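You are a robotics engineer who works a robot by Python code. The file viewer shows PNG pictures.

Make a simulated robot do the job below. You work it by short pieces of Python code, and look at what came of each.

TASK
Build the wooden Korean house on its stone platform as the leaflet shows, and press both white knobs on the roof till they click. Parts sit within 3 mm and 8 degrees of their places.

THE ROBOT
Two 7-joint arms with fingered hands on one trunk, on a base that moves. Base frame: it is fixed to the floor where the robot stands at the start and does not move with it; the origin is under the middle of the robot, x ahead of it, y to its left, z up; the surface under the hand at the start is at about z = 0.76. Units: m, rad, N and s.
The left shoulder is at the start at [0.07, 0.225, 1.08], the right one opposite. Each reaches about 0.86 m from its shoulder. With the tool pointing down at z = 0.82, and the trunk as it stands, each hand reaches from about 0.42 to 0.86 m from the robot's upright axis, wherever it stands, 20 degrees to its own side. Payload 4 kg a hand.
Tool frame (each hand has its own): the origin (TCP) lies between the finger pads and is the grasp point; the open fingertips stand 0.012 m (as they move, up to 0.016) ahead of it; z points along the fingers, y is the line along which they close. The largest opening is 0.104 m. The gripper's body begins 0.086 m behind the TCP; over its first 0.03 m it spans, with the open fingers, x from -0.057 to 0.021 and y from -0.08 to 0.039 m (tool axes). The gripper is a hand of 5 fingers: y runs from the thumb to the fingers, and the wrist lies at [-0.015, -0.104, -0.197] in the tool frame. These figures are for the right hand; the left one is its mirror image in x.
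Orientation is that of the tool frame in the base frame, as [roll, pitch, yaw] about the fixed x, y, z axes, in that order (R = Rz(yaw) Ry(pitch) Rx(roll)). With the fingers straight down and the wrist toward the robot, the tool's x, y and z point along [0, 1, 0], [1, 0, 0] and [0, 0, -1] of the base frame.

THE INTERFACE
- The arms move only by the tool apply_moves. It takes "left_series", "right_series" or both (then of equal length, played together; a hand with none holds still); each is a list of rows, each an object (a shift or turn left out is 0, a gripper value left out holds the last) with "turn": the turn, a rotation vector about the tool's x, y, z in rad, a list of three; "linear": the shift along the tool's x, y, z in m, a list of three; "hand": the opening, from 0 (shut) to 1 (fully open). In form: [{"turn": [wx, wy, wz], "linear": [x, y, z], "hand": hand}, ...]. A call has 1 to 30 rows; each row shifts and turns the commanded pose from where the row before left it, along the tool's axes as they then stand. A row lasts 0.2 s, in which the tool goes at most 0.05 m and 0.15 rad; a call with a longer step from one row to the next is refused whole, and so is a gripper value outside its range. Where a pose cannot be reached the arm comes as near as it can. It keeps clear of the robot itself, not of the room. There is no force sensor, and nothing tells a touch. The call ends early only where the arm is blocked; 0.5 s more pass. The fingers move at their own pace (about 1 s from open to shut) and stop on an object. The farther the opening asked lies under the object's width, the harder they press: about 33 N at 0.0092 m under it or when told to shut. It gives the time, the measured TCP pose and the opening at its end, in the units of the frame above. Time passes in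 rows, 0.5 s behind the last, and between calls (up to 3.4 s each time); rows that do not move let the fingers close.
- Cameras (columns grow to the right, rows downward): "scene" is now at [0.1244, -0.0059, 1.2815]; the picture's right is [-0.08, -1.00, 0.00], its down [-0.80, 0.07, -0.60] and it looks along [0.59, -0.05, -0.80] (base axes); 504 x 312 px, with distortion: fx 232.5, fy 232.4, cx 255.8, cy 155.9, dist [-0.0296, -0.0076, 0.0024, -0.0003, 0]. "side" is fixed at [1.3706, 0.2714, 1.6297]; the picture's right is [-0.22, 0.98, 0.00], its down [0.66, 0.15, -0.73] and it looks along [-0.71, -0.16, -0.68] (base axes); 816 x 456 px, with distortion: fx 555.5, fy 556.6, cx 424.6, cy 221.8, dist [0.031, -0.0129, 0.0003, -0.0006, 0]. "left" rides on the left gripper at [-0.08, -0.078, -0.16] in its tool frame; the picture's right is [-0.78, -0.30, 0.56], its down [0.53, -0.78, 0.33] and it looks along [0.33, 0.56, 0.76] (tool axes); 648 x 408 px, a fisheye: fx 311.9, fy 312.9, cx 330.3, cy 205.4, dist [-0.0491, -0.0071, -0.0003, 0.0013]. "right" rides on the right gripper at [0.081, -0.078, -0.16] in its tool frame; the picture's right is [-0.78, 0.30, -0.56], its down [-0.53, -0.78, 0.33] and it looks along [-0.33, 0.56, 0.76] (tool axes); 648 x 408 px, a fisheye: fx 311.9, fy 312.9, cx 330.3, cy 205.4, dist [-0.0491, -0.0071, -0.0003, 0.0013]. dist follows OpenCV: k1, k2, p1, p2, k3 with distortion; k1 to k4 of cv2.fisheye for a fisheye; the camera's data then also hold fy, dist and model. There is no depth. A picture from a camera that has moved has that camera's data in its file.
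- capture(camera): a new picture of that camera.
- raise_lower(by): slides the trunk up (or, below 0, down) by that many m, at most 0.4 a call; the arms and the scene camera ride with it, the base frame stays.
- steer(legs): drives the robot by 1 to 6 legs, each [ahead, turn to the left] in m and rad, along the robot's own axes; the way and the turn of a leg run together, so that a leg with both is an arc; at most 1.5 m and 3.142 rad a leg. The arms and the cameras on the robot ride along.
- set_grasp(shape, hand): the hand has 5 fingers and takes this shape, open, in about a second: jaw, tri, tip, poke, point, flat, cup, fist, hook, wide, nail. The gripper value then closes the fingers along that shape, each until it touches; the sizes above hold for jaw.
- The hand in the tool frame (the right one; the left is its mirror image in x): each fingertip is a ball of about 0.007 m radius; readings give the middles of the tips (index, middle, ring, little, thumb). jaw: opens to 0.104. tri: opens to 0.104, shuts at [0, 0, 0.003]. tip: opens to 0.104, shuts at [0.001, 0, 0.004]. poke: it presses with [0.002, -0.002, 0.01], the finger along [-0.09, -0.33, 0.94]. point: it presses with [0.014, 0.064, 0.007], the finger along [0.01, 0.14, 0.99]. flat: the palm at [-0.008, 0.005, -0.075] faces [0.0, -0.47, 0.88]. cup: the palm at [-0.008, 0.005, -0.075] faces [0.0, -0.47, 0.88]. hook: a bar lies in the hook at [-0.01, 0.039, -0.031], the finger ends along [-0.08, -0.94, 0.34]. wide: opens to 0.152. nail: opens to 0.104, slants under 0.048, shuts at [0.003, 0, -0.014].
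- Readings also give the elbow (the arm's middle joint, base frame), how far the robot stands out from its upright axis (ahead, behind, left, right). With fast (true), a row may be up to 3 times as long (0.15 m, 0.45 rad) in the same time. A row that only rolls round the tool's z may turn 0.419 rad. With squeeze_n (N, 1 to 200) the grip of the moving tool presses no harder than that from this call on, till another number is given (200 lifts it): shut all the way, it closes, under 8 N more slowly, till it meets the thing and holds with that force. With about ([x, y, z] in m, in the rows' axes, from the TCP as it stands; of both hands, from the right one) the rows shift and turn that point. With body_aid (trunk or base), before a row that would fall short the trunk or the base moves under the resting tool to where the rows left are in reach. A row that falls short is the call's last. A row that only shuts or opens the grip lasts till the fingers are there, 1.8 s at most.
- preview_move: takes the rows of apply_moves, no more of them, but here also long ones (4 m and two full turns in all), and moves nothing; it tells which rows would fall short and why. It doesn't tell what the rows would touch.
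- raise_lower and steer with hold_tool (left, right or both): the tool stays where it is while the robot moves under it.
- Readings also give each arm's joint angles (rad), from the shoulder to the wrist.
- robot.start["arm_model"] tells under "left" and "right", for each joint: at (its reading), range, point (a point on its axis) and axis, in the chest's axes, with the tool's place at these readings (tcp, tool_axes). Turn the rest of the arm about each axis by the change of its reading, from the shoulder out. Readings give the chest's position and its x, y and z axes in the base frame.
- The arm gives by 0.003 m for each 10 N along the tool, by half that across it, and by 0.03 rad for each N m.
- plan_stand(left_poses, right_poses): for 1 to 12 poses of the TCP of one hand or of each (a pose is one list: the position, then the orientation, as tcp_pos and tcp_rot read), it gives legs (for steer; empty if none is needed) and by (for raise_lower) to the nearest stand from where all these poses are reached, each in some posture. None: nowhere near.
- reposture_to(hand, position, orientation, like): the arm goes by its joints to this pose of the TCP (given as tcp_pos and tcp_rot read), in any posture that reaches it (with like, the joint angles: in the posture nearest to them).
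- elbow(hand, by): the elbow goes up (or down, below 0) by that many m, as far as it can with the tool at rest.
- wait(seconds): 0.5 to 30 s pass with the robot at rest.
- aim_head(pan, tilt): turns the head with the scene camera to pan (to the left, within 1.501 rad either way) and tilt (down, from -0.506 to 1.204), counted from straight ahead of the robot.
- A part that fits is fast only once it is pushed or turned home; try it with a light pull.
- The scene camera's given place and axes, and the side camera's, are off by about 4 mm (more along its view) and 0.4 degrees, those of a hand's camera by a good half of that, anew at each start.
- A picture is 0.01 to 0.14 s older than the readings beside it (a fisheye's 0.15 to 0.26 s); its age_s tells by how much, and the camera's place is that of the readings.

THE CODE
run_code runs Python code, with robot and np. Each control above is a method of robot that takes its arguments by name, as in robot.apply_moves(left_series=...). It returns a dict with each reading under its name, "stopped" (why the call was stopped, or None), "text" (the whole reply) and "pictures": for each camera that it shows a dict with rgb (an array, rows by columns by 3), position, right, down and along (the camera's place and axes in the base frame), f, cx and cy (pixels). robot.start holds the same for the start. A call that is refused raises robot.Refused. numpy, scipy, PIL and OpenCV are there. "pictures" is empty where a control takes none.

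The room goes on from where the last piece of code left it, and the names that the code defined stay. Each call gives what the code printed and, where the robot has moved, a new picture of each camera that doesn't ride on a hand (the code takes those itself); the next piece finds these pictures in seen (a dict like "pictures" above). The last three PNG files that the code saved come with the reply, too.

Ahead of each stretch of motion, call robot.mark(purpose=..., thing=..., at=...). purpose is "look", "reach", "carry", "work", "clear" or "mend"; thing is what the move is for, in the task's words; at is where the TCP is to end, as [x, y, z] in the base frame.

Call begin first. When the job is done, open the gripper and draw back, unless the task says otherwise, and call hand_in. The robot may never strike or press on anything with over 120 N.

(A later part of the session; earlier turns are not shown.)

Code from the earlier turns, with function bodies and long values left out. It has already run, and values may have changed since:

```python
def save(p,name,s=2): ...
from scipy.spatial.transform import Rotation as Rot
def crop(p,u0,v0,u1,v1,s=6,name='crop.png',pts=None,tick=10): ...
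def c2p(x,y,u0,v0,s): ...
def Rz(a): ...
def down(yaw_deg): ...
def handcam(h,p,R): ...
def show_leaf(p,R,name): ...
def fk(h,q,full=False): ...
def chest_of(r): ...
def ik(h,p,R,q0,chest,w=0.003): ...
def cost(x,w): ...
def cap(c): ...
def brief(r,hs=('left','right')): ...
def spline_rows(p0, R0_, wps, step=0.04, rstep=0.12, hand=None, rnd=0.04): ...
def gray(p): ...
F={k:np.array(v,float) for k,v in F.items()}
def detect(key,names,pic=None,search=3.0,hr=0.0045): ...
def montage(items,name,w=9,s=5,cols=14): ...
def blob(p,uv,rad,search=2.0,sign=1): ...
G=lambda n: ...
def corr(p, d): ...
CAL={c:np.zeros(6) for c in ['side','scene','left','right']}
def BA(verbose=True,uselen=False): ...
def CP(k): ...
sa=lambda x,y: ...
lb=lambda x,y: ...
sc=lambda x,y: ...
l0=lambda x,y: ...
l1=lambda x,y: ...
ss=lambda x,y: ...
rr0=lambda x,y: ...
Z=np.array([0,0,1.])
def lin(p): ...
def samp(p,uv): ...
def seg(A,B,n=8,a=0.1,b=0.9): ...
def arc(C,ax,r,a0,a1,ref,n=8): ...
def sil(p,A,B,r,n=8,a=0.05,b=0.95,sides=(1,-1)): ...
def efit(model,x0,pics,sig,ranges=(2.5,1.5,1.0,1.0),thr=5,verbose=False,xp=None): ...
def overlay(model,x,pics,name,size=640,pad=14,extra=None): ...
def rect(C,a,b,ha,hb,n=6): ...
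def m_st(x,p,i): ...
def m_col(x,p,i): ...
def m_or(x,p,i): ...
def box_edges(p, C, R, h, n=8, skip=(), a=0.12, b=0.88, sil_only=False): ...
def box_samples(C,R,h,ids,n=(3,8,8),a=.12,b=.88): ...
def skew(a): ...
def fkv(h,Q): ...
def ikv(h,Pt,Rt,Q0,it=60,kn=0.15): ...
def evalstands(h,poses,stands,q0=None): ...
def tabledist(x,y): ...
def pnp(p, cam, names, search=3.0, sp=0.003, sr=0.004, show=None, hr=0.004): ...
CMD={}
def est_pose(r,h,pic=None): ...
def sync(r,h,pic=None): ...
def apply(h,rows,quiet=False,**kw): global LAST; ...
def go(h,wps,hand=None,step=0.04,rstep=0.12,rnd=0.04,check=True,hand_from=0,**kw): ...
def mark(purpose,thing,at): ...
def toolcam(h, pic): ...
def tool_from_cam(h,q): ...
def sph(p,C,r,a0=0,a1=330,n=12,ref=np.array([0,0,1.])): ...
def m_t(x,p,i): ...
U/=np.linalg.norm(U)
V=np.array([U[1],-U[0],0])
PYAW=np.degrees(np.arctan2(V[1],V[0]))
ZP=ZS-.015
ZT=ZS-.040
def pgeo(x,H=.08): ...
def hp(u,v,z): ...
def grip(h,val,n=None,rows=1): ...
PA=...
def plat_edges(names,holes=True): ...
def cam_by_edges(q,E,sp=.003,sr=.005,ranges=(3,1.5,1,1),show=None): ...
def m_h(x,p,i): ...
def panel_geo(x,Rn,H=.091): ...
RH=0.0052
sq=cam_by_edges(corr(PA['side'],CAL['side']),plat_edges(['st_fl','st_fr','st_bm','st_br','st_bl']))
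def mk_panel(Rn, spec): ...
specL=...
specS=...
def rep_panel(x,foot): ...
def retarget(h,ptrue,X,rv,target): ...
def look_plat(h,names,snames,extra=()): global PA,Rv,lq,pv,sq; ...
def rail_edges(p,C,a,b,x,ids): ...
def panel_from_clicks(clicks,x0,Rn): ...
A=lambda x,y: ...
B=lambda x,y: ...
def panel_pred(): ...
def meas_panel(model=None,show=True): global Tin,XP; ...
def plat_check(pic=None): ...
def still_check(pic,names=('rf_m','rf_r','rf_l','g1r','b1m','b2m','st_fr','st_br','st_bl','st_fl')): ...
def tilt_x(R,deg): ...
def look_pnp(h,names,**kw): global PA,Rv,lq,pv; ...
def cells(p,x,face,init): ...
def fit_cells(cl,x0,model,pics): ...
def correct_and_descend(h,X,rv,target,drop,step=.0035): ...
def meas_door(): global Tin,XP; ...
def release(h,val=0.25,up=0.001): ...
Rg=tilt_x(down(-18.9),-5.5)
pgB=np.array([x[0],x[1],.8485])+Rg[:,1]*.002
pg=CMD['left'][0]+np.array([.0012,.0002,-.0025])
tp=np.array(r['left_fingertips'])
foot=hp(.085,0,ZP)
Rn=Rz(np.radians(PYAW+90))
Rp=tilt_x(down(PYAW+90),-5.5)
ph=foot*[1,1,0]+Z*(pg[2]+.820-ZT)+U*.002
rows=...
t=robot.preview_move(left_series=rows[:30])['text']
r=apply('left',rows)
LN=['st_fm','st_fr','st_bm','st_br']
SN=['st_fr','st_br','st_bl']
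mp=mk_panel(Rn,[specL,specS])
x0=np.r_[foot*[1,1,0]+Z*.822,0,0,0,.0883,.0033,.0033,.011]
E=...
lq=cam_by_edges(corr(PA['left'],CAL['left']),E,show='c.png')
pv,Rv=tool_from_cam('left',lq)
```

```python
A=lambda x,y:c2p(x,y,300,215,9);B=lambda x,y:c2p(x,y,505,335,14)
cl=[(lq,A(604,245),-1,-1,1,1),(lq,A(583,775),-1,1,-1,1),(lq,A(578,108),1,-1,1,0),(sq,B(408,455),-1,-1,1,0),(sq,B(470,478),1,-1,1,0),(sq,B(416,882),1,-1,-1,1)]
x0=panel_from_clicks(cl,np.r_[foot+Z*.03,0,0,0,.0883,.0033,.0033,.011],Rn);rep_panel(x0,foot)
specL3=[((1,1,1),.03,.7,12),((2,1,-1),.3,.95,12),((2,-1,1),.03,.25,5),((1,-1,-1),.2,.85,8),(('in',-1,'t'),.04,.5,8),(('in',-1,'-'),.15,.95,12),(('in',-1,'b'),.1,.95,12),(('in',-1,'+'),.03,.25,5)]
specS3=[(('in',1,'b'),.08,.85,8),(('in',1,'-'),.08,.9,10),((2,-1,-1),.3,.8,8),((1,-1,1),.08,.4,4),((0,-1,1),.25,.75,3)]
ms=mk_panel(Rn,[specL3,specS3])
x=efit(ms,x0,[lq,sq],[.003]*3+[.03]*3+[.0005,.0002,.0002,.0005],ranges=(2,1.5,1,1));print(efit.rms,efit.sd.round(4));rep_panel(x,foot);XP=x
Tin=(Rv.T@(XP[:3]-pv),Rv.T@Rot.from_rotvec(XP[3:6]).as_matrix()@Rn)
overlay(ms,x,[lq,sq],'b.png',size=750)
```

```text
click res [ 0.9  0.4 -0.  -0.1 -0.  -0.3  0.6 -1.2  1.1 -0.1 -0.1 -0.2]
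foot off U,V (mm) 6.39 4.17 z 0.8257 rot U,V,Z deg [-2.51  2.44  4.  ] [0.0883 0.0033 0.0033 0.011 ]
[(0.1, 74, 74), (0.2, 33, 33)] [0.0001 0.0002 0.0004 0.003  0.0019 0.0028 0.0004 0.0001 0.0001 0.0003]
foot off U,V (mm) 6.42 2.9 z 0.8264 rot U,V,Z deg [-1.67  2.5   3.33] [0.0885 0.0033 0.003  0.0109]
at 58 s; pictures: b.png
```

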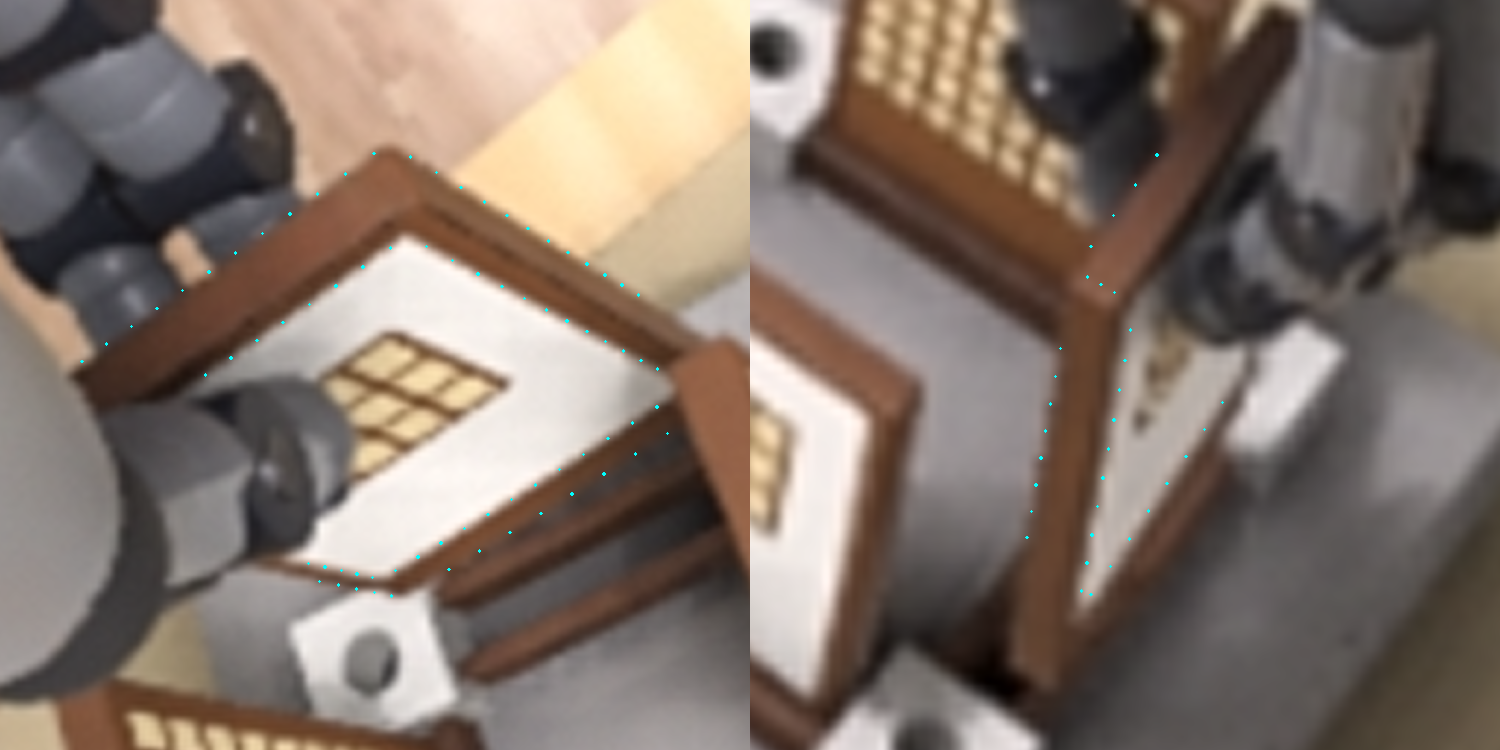

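```python
r=correct_and_descend('left',XP[:3],XP[3:6],foot*[1,1,0]+Z*.8115,.012)
def look_E(h,E,snames):
    global PA,lq,sq,pv,Rv
    PA={c:cap(c) for c in[h,'side']}
    lq=cam_by_edges(corr(PA[h],CAL[h]),E);print(h,cam_by_edges.info)
    sq=cam_by_edges(corr(PA['side'],CAL['side']),plat_edges(snames));print('side',cam_by_edges.info)
    pv,Rv=tool_from_cam(h,lq);print('tcp',pv.round(4),'minus cmd (mm)',((pv-CMD[h][0])*1000).round(1),(Rot.from_matrix(Rv@CMD[h][1].T).as_rotvec()*1000).round(1))
def meas_side(model):
    global XP,Tin
    look_E('left',E,SN);x0=panel_pred();print('pred',end=' ');rep_panel(x0,foot)
    x=efit(model,x0,[lq,sq],[.002]*3+[.03]*3+[.0005,.0002,.0002,.0005],ranges=(2,1.5,1,1));print(efit.rms,end=' ');rep_panel(x,foot);XP=x
    Tin=(Rv.T@(XP[:3]-pv),Rv.T@Rot.from_rotvec(XP[3:6]).as_matrix()@Rn);overlay(model,x,[lq,sq],'b.png',size=750)
meas_side(ms)
```

```text
t 59.9 cmd [0.8572 0.3428 0.8841] dev(mm) [0.9 0.1 3.1] rot(mrad) [-3.  4.  5.] open 0.0036 stopped None q [0.5, 0.55, 0.48, 1.02, -0.36, -1.29, 0.91]
left cam shift [-0.1  1.   0.1] turn [-0.1 -4.  -0.5] [(0.1, 97, 108)]
side cam shift [-0.1 -0.8 -1.4] turn [ 0.3  0.7 -0.8] [(0.1, 84, 84)]
tcp [0.8581 0.3437 0.8866] minus cmd (mm) [0.9 0.9 2.5] [-4.8 -0.9  4.1]
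pred foot off U,V (mm) -1.02 0.5 z 0.8083 rot U,V,Z deg [-0.08 -0.22 -0.05] [0.0885 0.0033 0.003  0.0109]
[(0.1, 70, 74), (0.19, 33, 33)] foot off U,V (mm) 0.33 -0.77 z 0.8069 rot U,V,Z deg [0.69 0.69 1.02] [0.0892 0.0034 0.0027 0.0111]
at 60 s; pictures: scene, side, b.png
```

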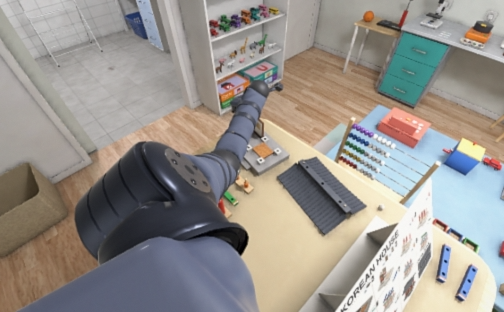

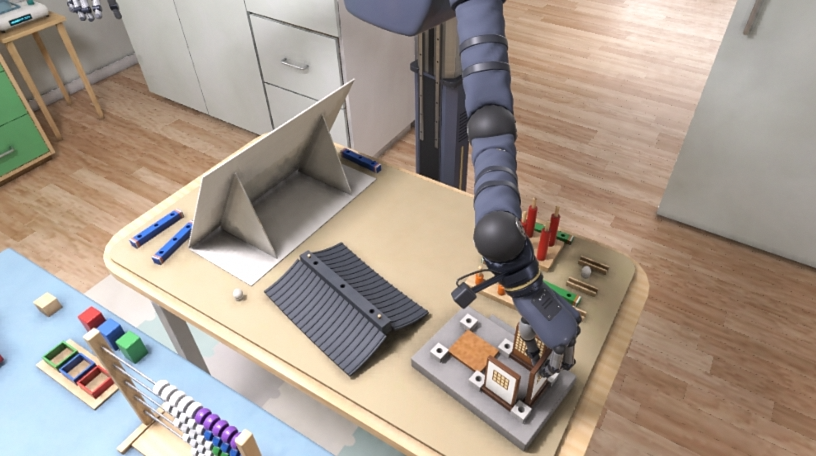

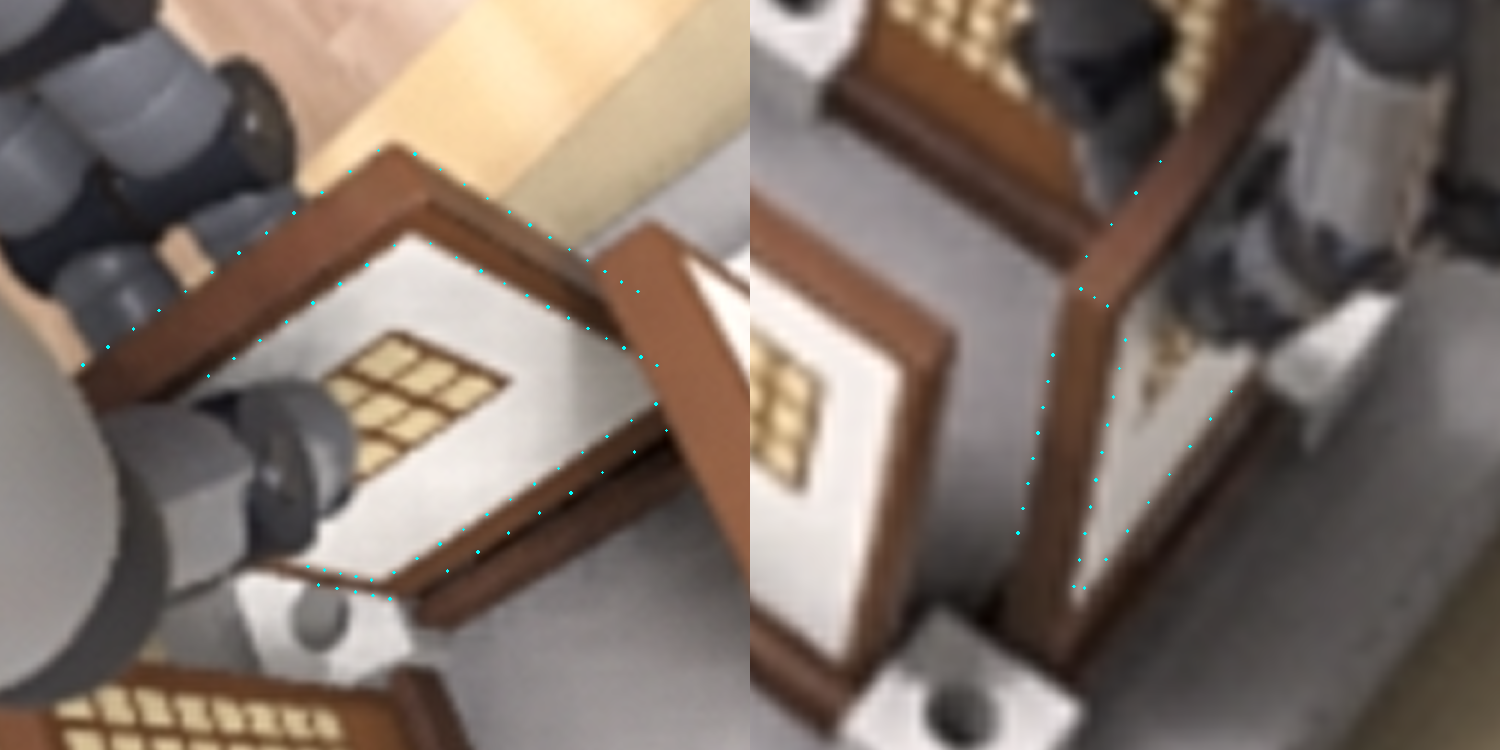

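```python
E2=np.r_[plat_edges(['st_fm','st_bm']),arc(F['st_fl'],Z,RH,110,290,U,7),rect(F['st_fl'],U,V,.012,.012,4)[[4,5,6,7]],rect(F['st_bl'],U,V,.012,.012,4)[[0,1,2,12,13]],seg(hp(.1198,.03,ZP),hp(.1198,.079,ZP),6),seg(hp(.118,.0798,ZP),hp(-.03,.0798,ZP),12)]
lq=cam_by_edges(corr(PA['left'],CAL['left']),E2,show='c.png');print(cam_by_edges.info)
pv,Rv=tool_from_cam('left',lq);print(pv-CMD['left'][0])
specL4=[((1,1,1),.03,.7,12),((2,1,-1),.5,.95,8),((2,-1,1),.03,.25,5),((1,-1,-1),.2,.85,8),(('in',-1,'t'),.04,.5,8),(('in',-1,'-'),.3,.95,12),(('in',-1,'b'),.12,.95,12),(('in',-1,'+'),.03,.25,5)]
ms=mk_panel(Rn,[specL4,specS3]);x0=XP.copy();x0[6:]=[.0883,.0033,.0033,.011]
x=efit(ms,x0,[lq,sq],[.002]*3+[.03]*3+[.0002,.0001,.0001,.0002],ranges=(1.5,1,1));print(efit.rms,end=' ');rep_panel(x,foot);XP=x
Tin=(Rv.T@(XP[:3]-pv),Rv.T@Rot.from_rotvec(XP[3:6]).as_matrix()@Rn)
ex_=[hp(.085+du,v,ZP+dz) for du,dz in[(-.0048,.009),(-.009,.009),(-.009,0)] for v in np.linspace(-.028,.02,9)]
overlay(ms,x,[lq],'b.png',size=1100,extra=ex_)
```

```text
cam shift [-0.   0.8  0.1] turn [ 0.9 -3.6 -0.3] [(0.1, 84, 90)]
[0.00087294 0.00078642 0.00253693]
[(0.1, 70, 70), (0.2, 33, 33)] foot off U,V (mm) 0.2 -0.78 z 0.8072 rot U,V,Z deg [0.63 0.41 0.94] [0.0885 0.0033 0.0032 0.011 ]
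at 60 s; pictures: c.png, b.png
```

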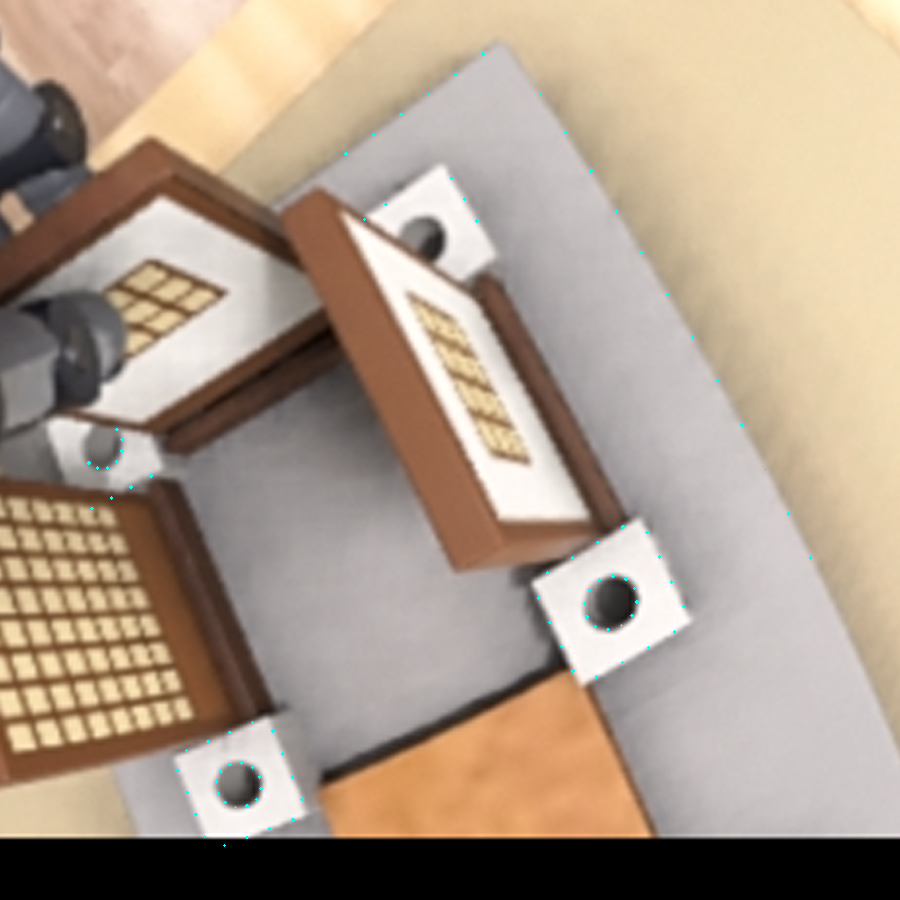

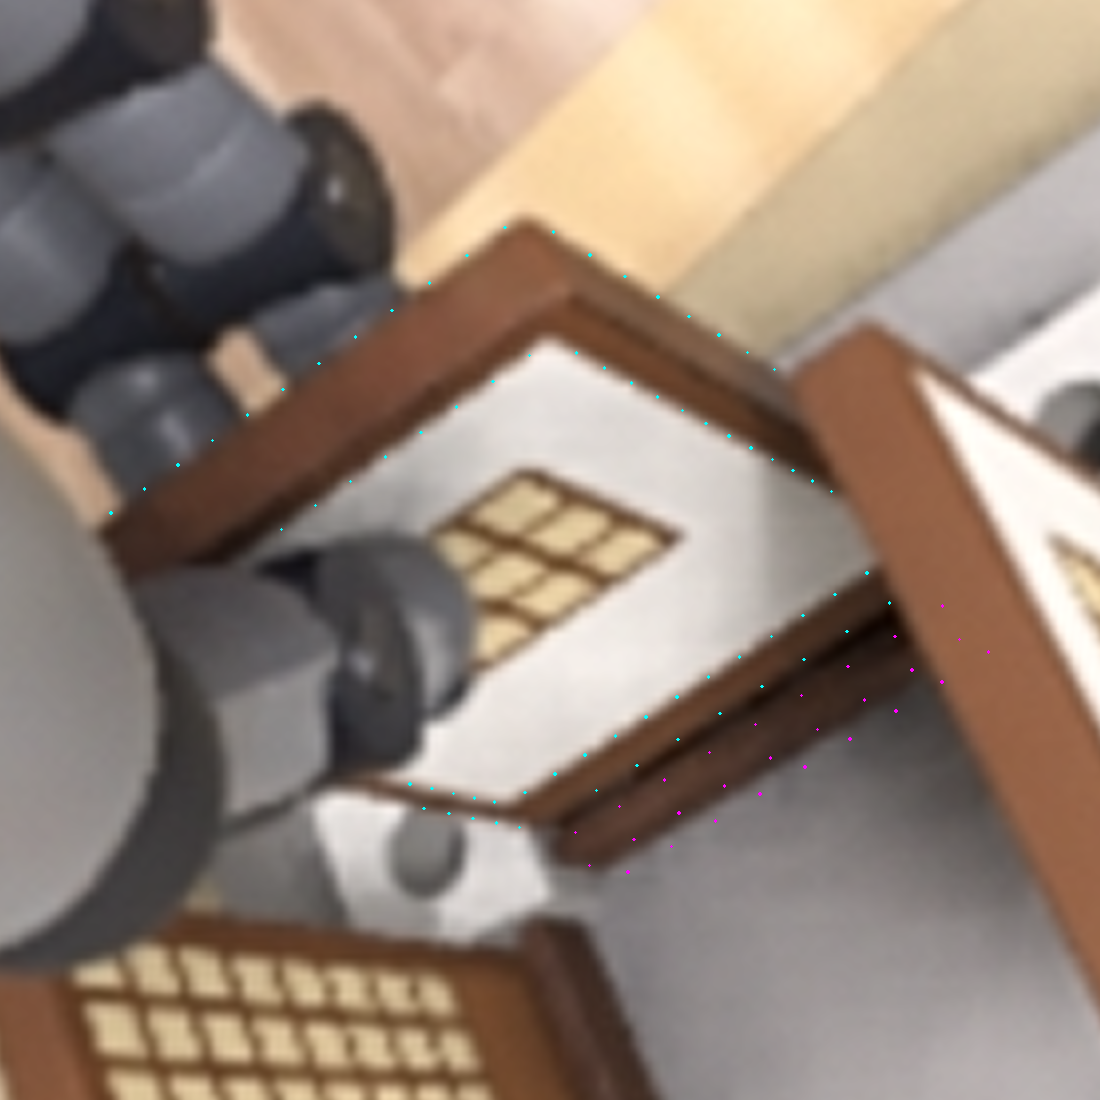

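```python
p0,Rc=CMD['left'];R2_=Rz(np.radians(-0.7))@Rc
p1=p0-Z*.002+V*.0003+U*.0002;p2=p1-Z*.0115+V*.0002
r=apply('left',spline_rows(p0,Rc,[(p1,R2_)],step=.002,rnd=0)+spline_rows(p1,R2_,[(p2,R2_)],step=.003,rnd=0))
E=E2
meas_side(mk_panel(Rn,[[s for s in specL4 if s[0]!=(1,-1,-1)],specS3]))
```

```text
t 61.6 cmd [0.8578 0.3428 0.8706] dev(mm) [ 1.1  1.5 11.4] rot(mrad) [ 0. -6. -2.] open 0.0045 stopped None q [0.49, 0.55, 0.48, 1.0, -0.36, -1.26, 0.91]
left cam shift [-1.8  0.9  0.6] turn [-0.  -7.3  0.3] [(0.1, 84, 90)]
side cam shift [-0.4 -0.4 -1. ] turn [ 0.1  0.6 -0.4] [(0.1, 84, 84)]
tcp [0.8576 0.3435 0.8836] minus cmd (mm) [-0.2  0.7 13. ] [  0.3 -10.6  -2.2]
pred foot off U,V (mm) 0.51 -0.6 z 0.8042 rot U,V,Z deg [ 0.23  0.9  -0.13] [0.0885 0.0033 0.0032 0.011 ]
[(0.1, 62, 62), (0.11, 33, 33)] foot off U,V (mm) 1.26 0.1 z 0.8064 rot U,V,Z deg [-0.4   2.35  0.01] [0.0888 0.0033 0.0029 0.0108]
at 62 s; pictures: scene, side, b.png
```

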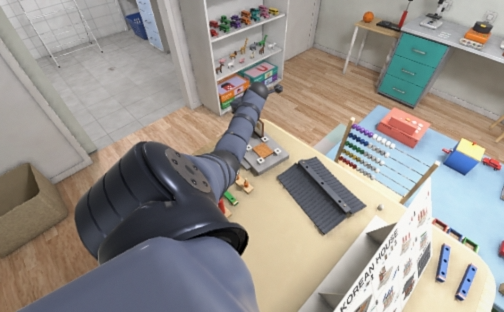

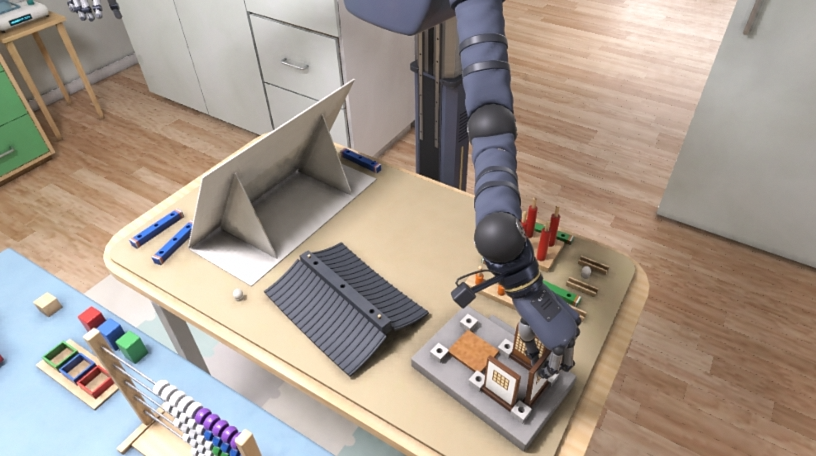

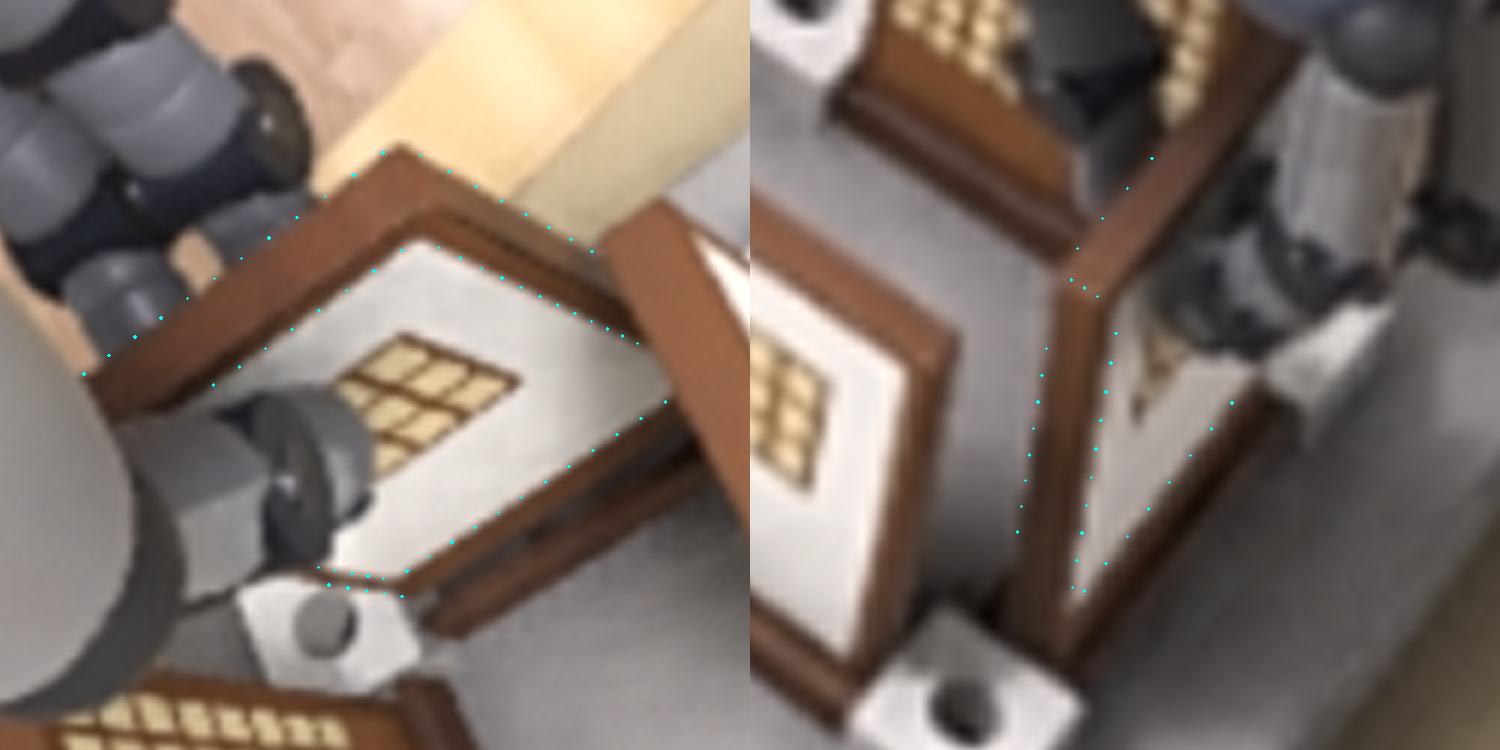

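```python
mark('mend','window wall panel',hp(.085,0,.872))
p0,Rc=CMD['left']
p1=p0+Z*.014;p2=p0+Z*.019-U*.0007;p3=p2-Z*.0055
r=apply('left',spline_rows(p0,Rc,[(p1,Rc)],step=.007,rnd=0)+spline_rows(p1,Rc,[(p2,Rc)],step=.005,rnd=0)+spline_rows(p2,Rc,[(p3,Rc)],step=.002,rnd=0))
meas_side(ms)
```

```text
t 63.7 cmd [0.8575 0.3421 0.8841] dev(mm) [0.5 0.4 3.4] rot(mrad) [-3.  4. -0.] open 0.0033 stopped None q [0.49, 0.55, 0.48, 1.02, -0.35, -1.29, 0.89]
left cam shift [0.1 1.6 1.8] turn [ 0.6 -4.  -2.3] [(0.11, 86, 90)]
side cam shift [-0.9 -0.9 -0.5] turn [ 0.5  0.  -0.4] [(0.1, 84, 84)]
tcp [0.8577 0.3427 0.8869] minus cmd (mm) [0.3 0.6 2.8] [-4.1 -0.5 -1.6]
pred foot off U,V (mm) 0.02 0.02 z 0.8097 rot U,V,Z deg [-0.01  1.86  0.04] [0.0888 0.0033 0.0029 0.0108]
[(0.19, 68, 70), (0.31, 33, 33)] foot off U,V (mm) -0.29 1.2 z 0.8098 rot U,V,Z deg [-0.69  1.82  0.65] [0.0889 0.003  0.0027 0.0112]
at 65 s; pictures: scene, side, b.png
```

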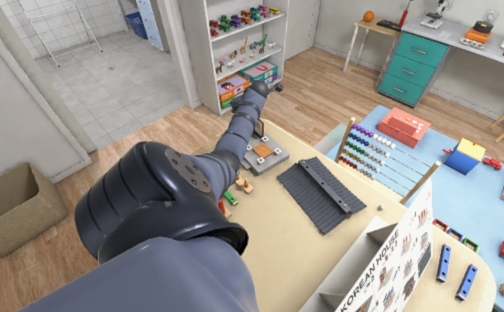

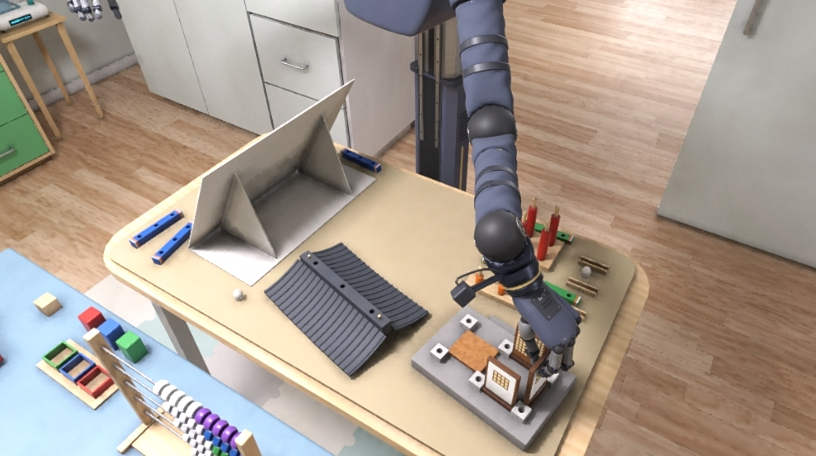

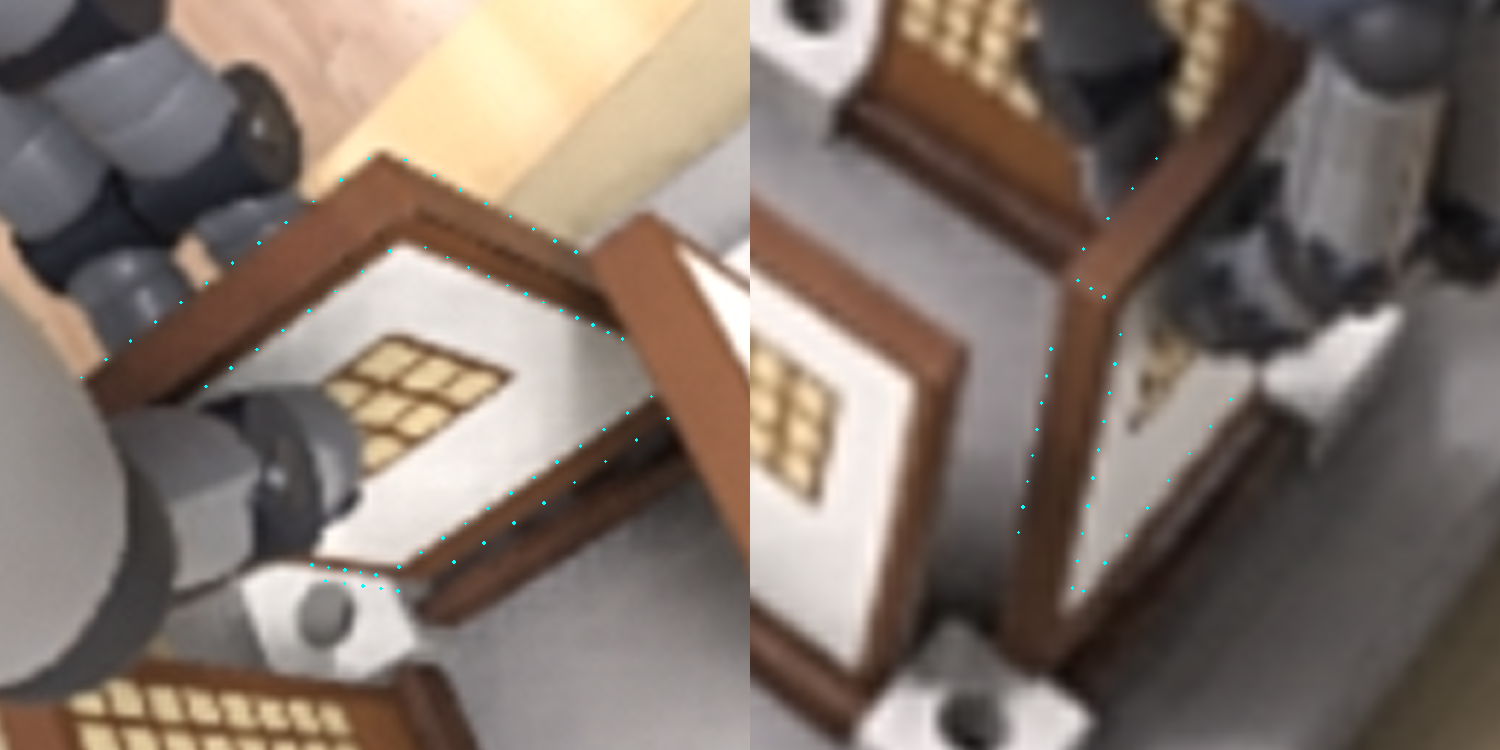

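```python
x0=XP.copy();x0[:3]+=V*.0025;x0[3:6]+=-U*.03;x0[6:]=[.0883,.0033,.0033,.011]
x=efit(ms,x0,[lq,sq],[.003]*3+[.04]*3+[.0002,.0001,.0001,.0002],ranges=(2,1.5,1,1));print(efit.rms,end=' ');rep_panel(x,foot);XP=x
Tin=(Rv.T@(XP[:3]-pv),Rv.T@Rot.from_rotvec(XP[3:6]).as_matrix()@Rn)
overlay(ms,x,[lq,sq],'b.png',size=750)
crop(sq,505,335,575,415,s=14,name='a.png',tick=5)
C,R,h=panel_geo(x,Rn)
for sy in(-1,1):
    c=C+R@[0,sy*h[1],-h[2]]-hp(0,0,0);print('corner u,v,z',round(c@U,4),round(c@V,4),round(c[2],4))
```

```text
[(0.1, 69, 70), (0.18, 33, 33)] foot off U,V (mm) -0.07 3.06 z 0.8092 rot U,V,Z deg [-2.24  1.42 -0.51] [0.0884 0.0033 0.0032 0.0109]
corner u,v,z 0.0847 0.032 0.8103
corner u,v,z 0.0852 -0.0259 0.8081
at 65 s; pictures: b.png, a.png
```

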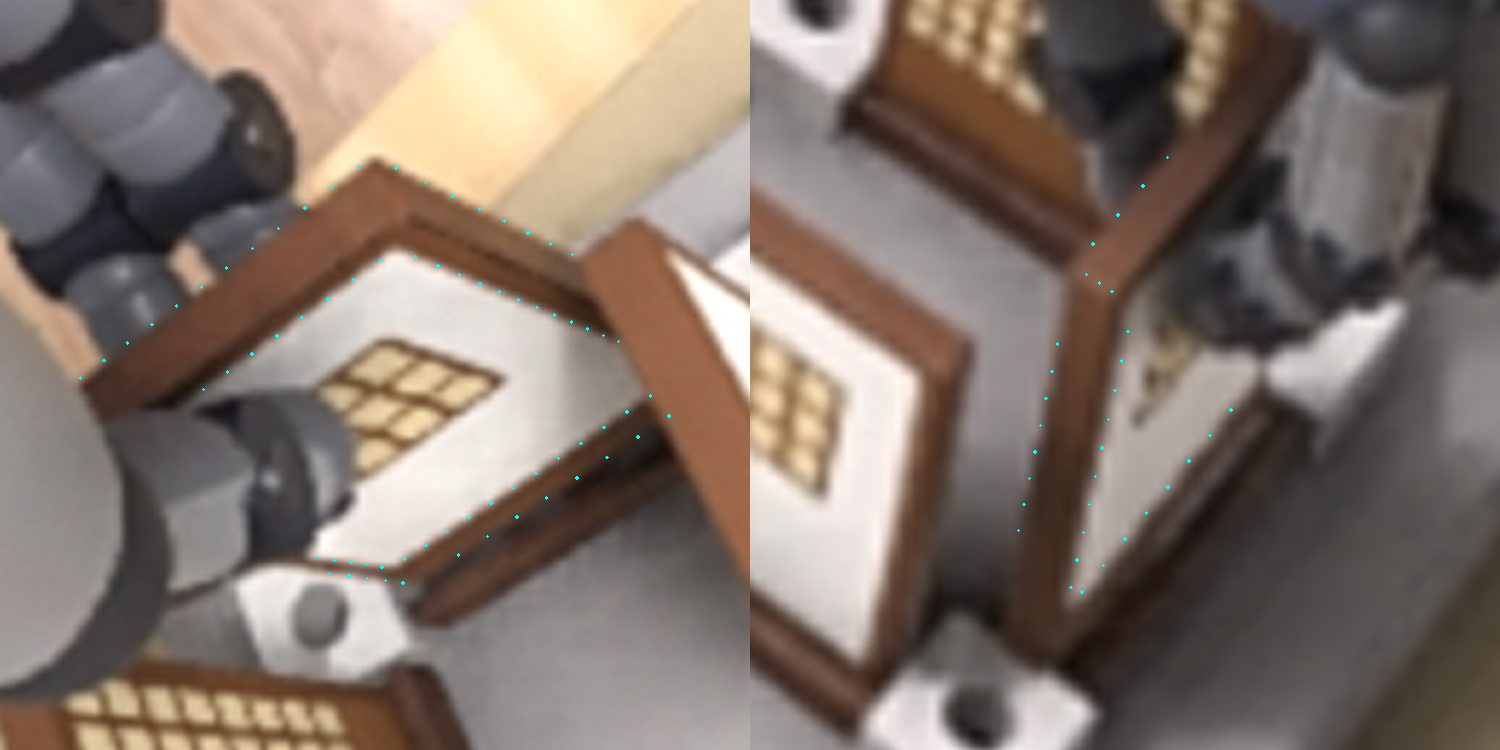

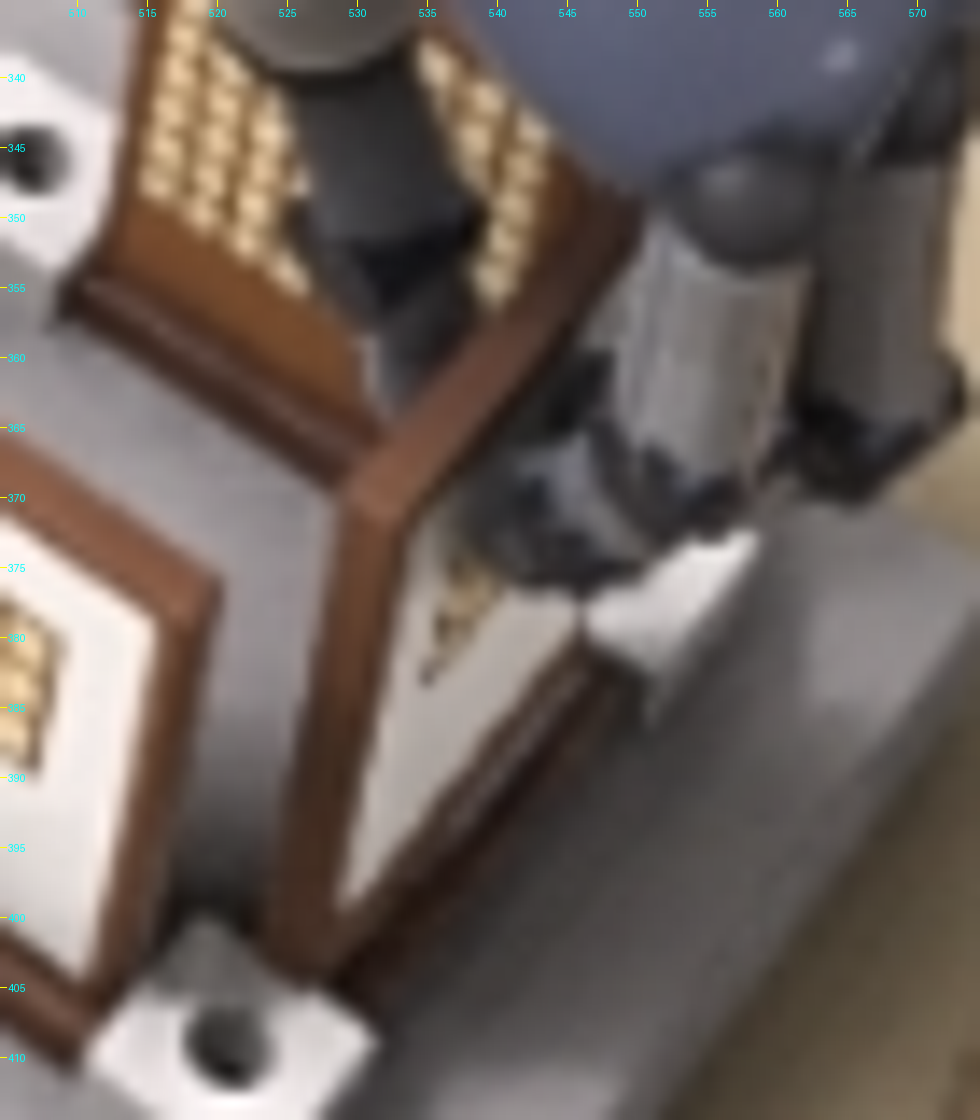

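```python
p0,Rc=CMD['left']
p1=p0-V*.003;p2=p1-Z*.0015
r=apply('left',spline_rows(p0,Rc,[(p1,Rc)],step=.0015,rnd=0)+spline_rows(p1,Rc,[(p2,Rc)],step=.002,rnd=0))
meas_side(ms)
```

```text
t 69.9 cmd [0.8548 0.3436 0.8826] dev(mm) [0.4 0.1 3.2] rot(mrad) [-4.  3. -1.] open 0.0028 stopped None q [0.48, 0.55, 0.49, 1.03, -0.35, -1.29, 0.89]
left cam shift [-1.4  0.2  0.4] turn [ 2.5 -4.2 -1.4] [(0.1, 84, 90)]
side cam shift [-1.6 -0.9 -1.2] turn [-0.7  0.4 -1.8] [(0.1, 84, 84)]
tcp [0.8548 0.3441 0.8857] minus cmd (mm) [-0.   0.5  3.1] [-4.2 -1.4 -2.9]
pred foot off U,V (mm) -0.28 -0.1 z 0.808 rot U,V,Z deg [-2.28  1.44 -0.59] [0.0884 0.0033 0.0032 0.0109]
[(0.1, 70, 70), (0.21, 33, 33)] foot off U,V (mm) -0.54 -0.8 z 0.8075 rot U,V,Z deg [-1.45  1.03  0.19] [0.0887 0.0033 0.0029 0.011 ]
at 70 s; pictures: scene, side, b.png
```

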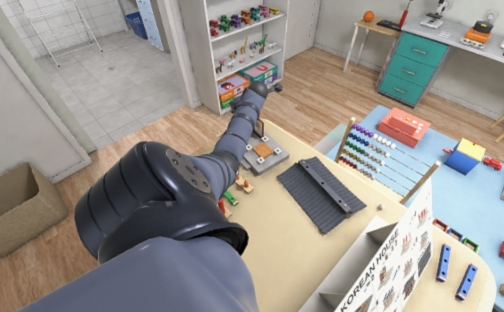

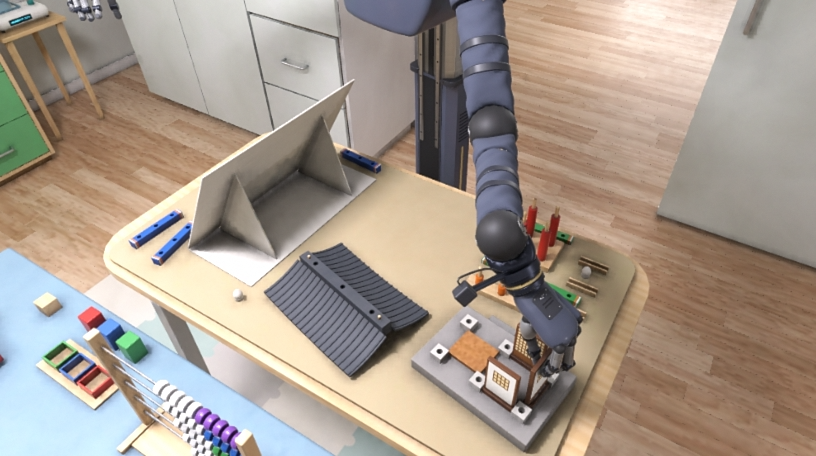

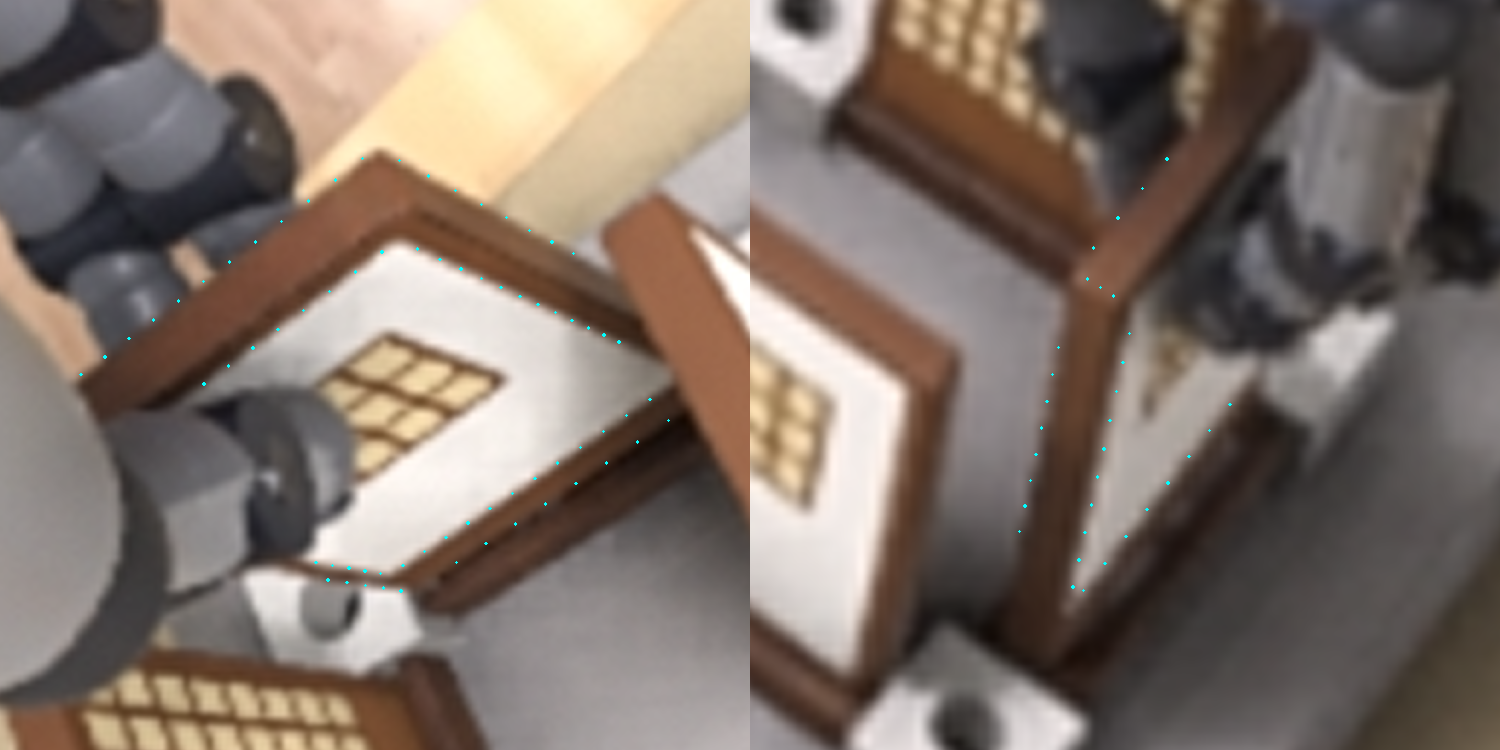

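```python
p0,Rc=CMD['left']
r=apply('left',spline_rows(p0,Rc,[(p0-Z*.0045,Rc)],step=.0015,rnd=0))
ms2=mk_panel(Rn,[[s for s in specL4 if s[0]!=(1,-1,-1)],specS3])
meas_side(ms2)
```

```text
t 70.9 cmd [0.8548 0.3436 0.8781] dev(mm) [ 0.9 -0.4  6.6] rot(mrad) [-2.  0. -3.] open 0.0029 stopped None q [0.48, 0.55, 0.49, 1.03, -0.35, -1.28, 0.9]
left cam shift [-1.3  1.1 -0.1] turn [-1.  -6.1 -1.5] [(0.12, 84, 90)]
side cam shift [-1.7 -0.8 -1.2] turn [-1.   0.2 -1.7] [(0.11, 84, 84)]
tcp [0.8552 0.3431 0.8842] minus cmd (mm) [ 0.4 -0.4  6.1] [-3.3 -6.3 -3.6]
pred foot off U,V (mm) -0.92 0.32 z 0.8061 rot U,V,Z deg [-1.68  1.2   0.15] [0.0887 0.0033 0.0029 0.011 ]
[(0.1, 62, 62), (0.1, 33, 33)] foot off U,V (mm) -0.4 -1.02 z 0.8062 rot U,V,Z deg [-0.6   1.47  0.03] [0.0888 0.0033 0.0027 0.011 ]
at 72 s; pictures: scene, side, b.png
```

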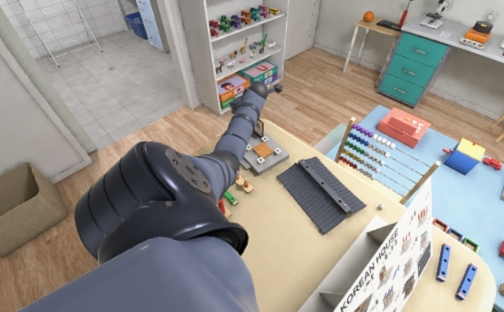

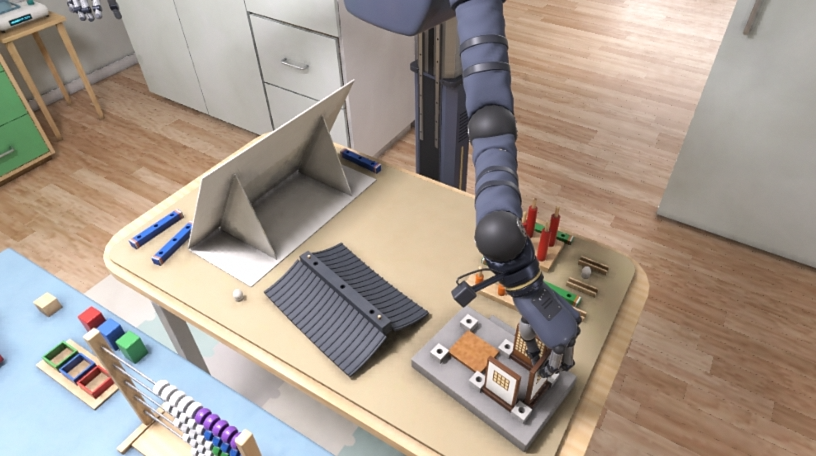

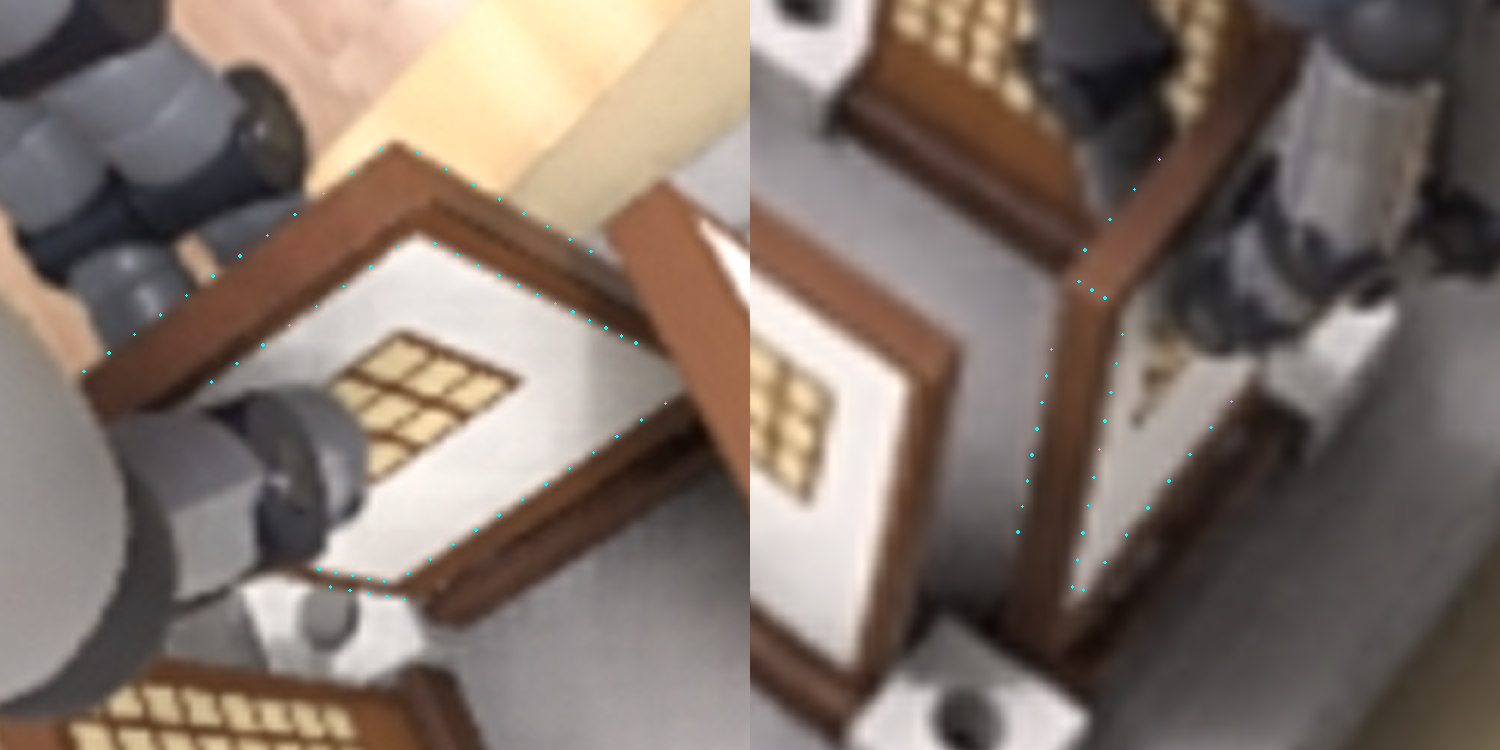

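```python
p0,Rc=CMD['left']
p1=p0+Z*.0065;p2=p1+U*.001+V*.0005;p3=p2-Z*.002
r=apply('left',spline_rows(p0,Rc,[(p1,Rc)],step=.0035,rnd=0)+spline_rows(p1,Rc,[(p2,Rc)],step=.002,rnd=0)+spline_rows(p2,Rc,[(p3,Rc)],step=.001,rnd=0))
meas_side(ms2)
```

```text
t 73.0 cmd [0.8557 0.3442 0.8826] dev(mm) [0.  0.7 3.1] rot(mrad) [-3.  3. -0.] open 0.0013 stopped None q [0.48, 0.55, 0.49, 1.03, -0.35, -1.28, 0.89]
left cam shift [-1.6  0.7  0.9] turn [ 0.2 -4.7 -1.9] [(0.11, 86, 90)]
side cam shift [-1.6 -1.2 -1.4] turn [-1.   0.3 -2.3] [(0.1, 84, 84)]
tcp [0.8555 0.3445 0.8853] minus cmd (mm) [-0.2  0.3  2.7] [-4.2 -1.6 -3.8]
pred foot off U,V (mm) 0.71 -1.68 z 0.8072 rot U,V,Z deg [-0.38  1.3   0.01] [0.0888 0.0033 0.0027 0.011 ]
[(0.1, 62, 62), (0.19, 33, 33)] foot off U,V (mm) -0.06 -0.69 z 0.807 rot U,V,Z deg [-1.18  0.75  1.56] [0.0889 0.0033 0.0026 0.0109]
at 74 s; pictures: scene, side, b.png
```

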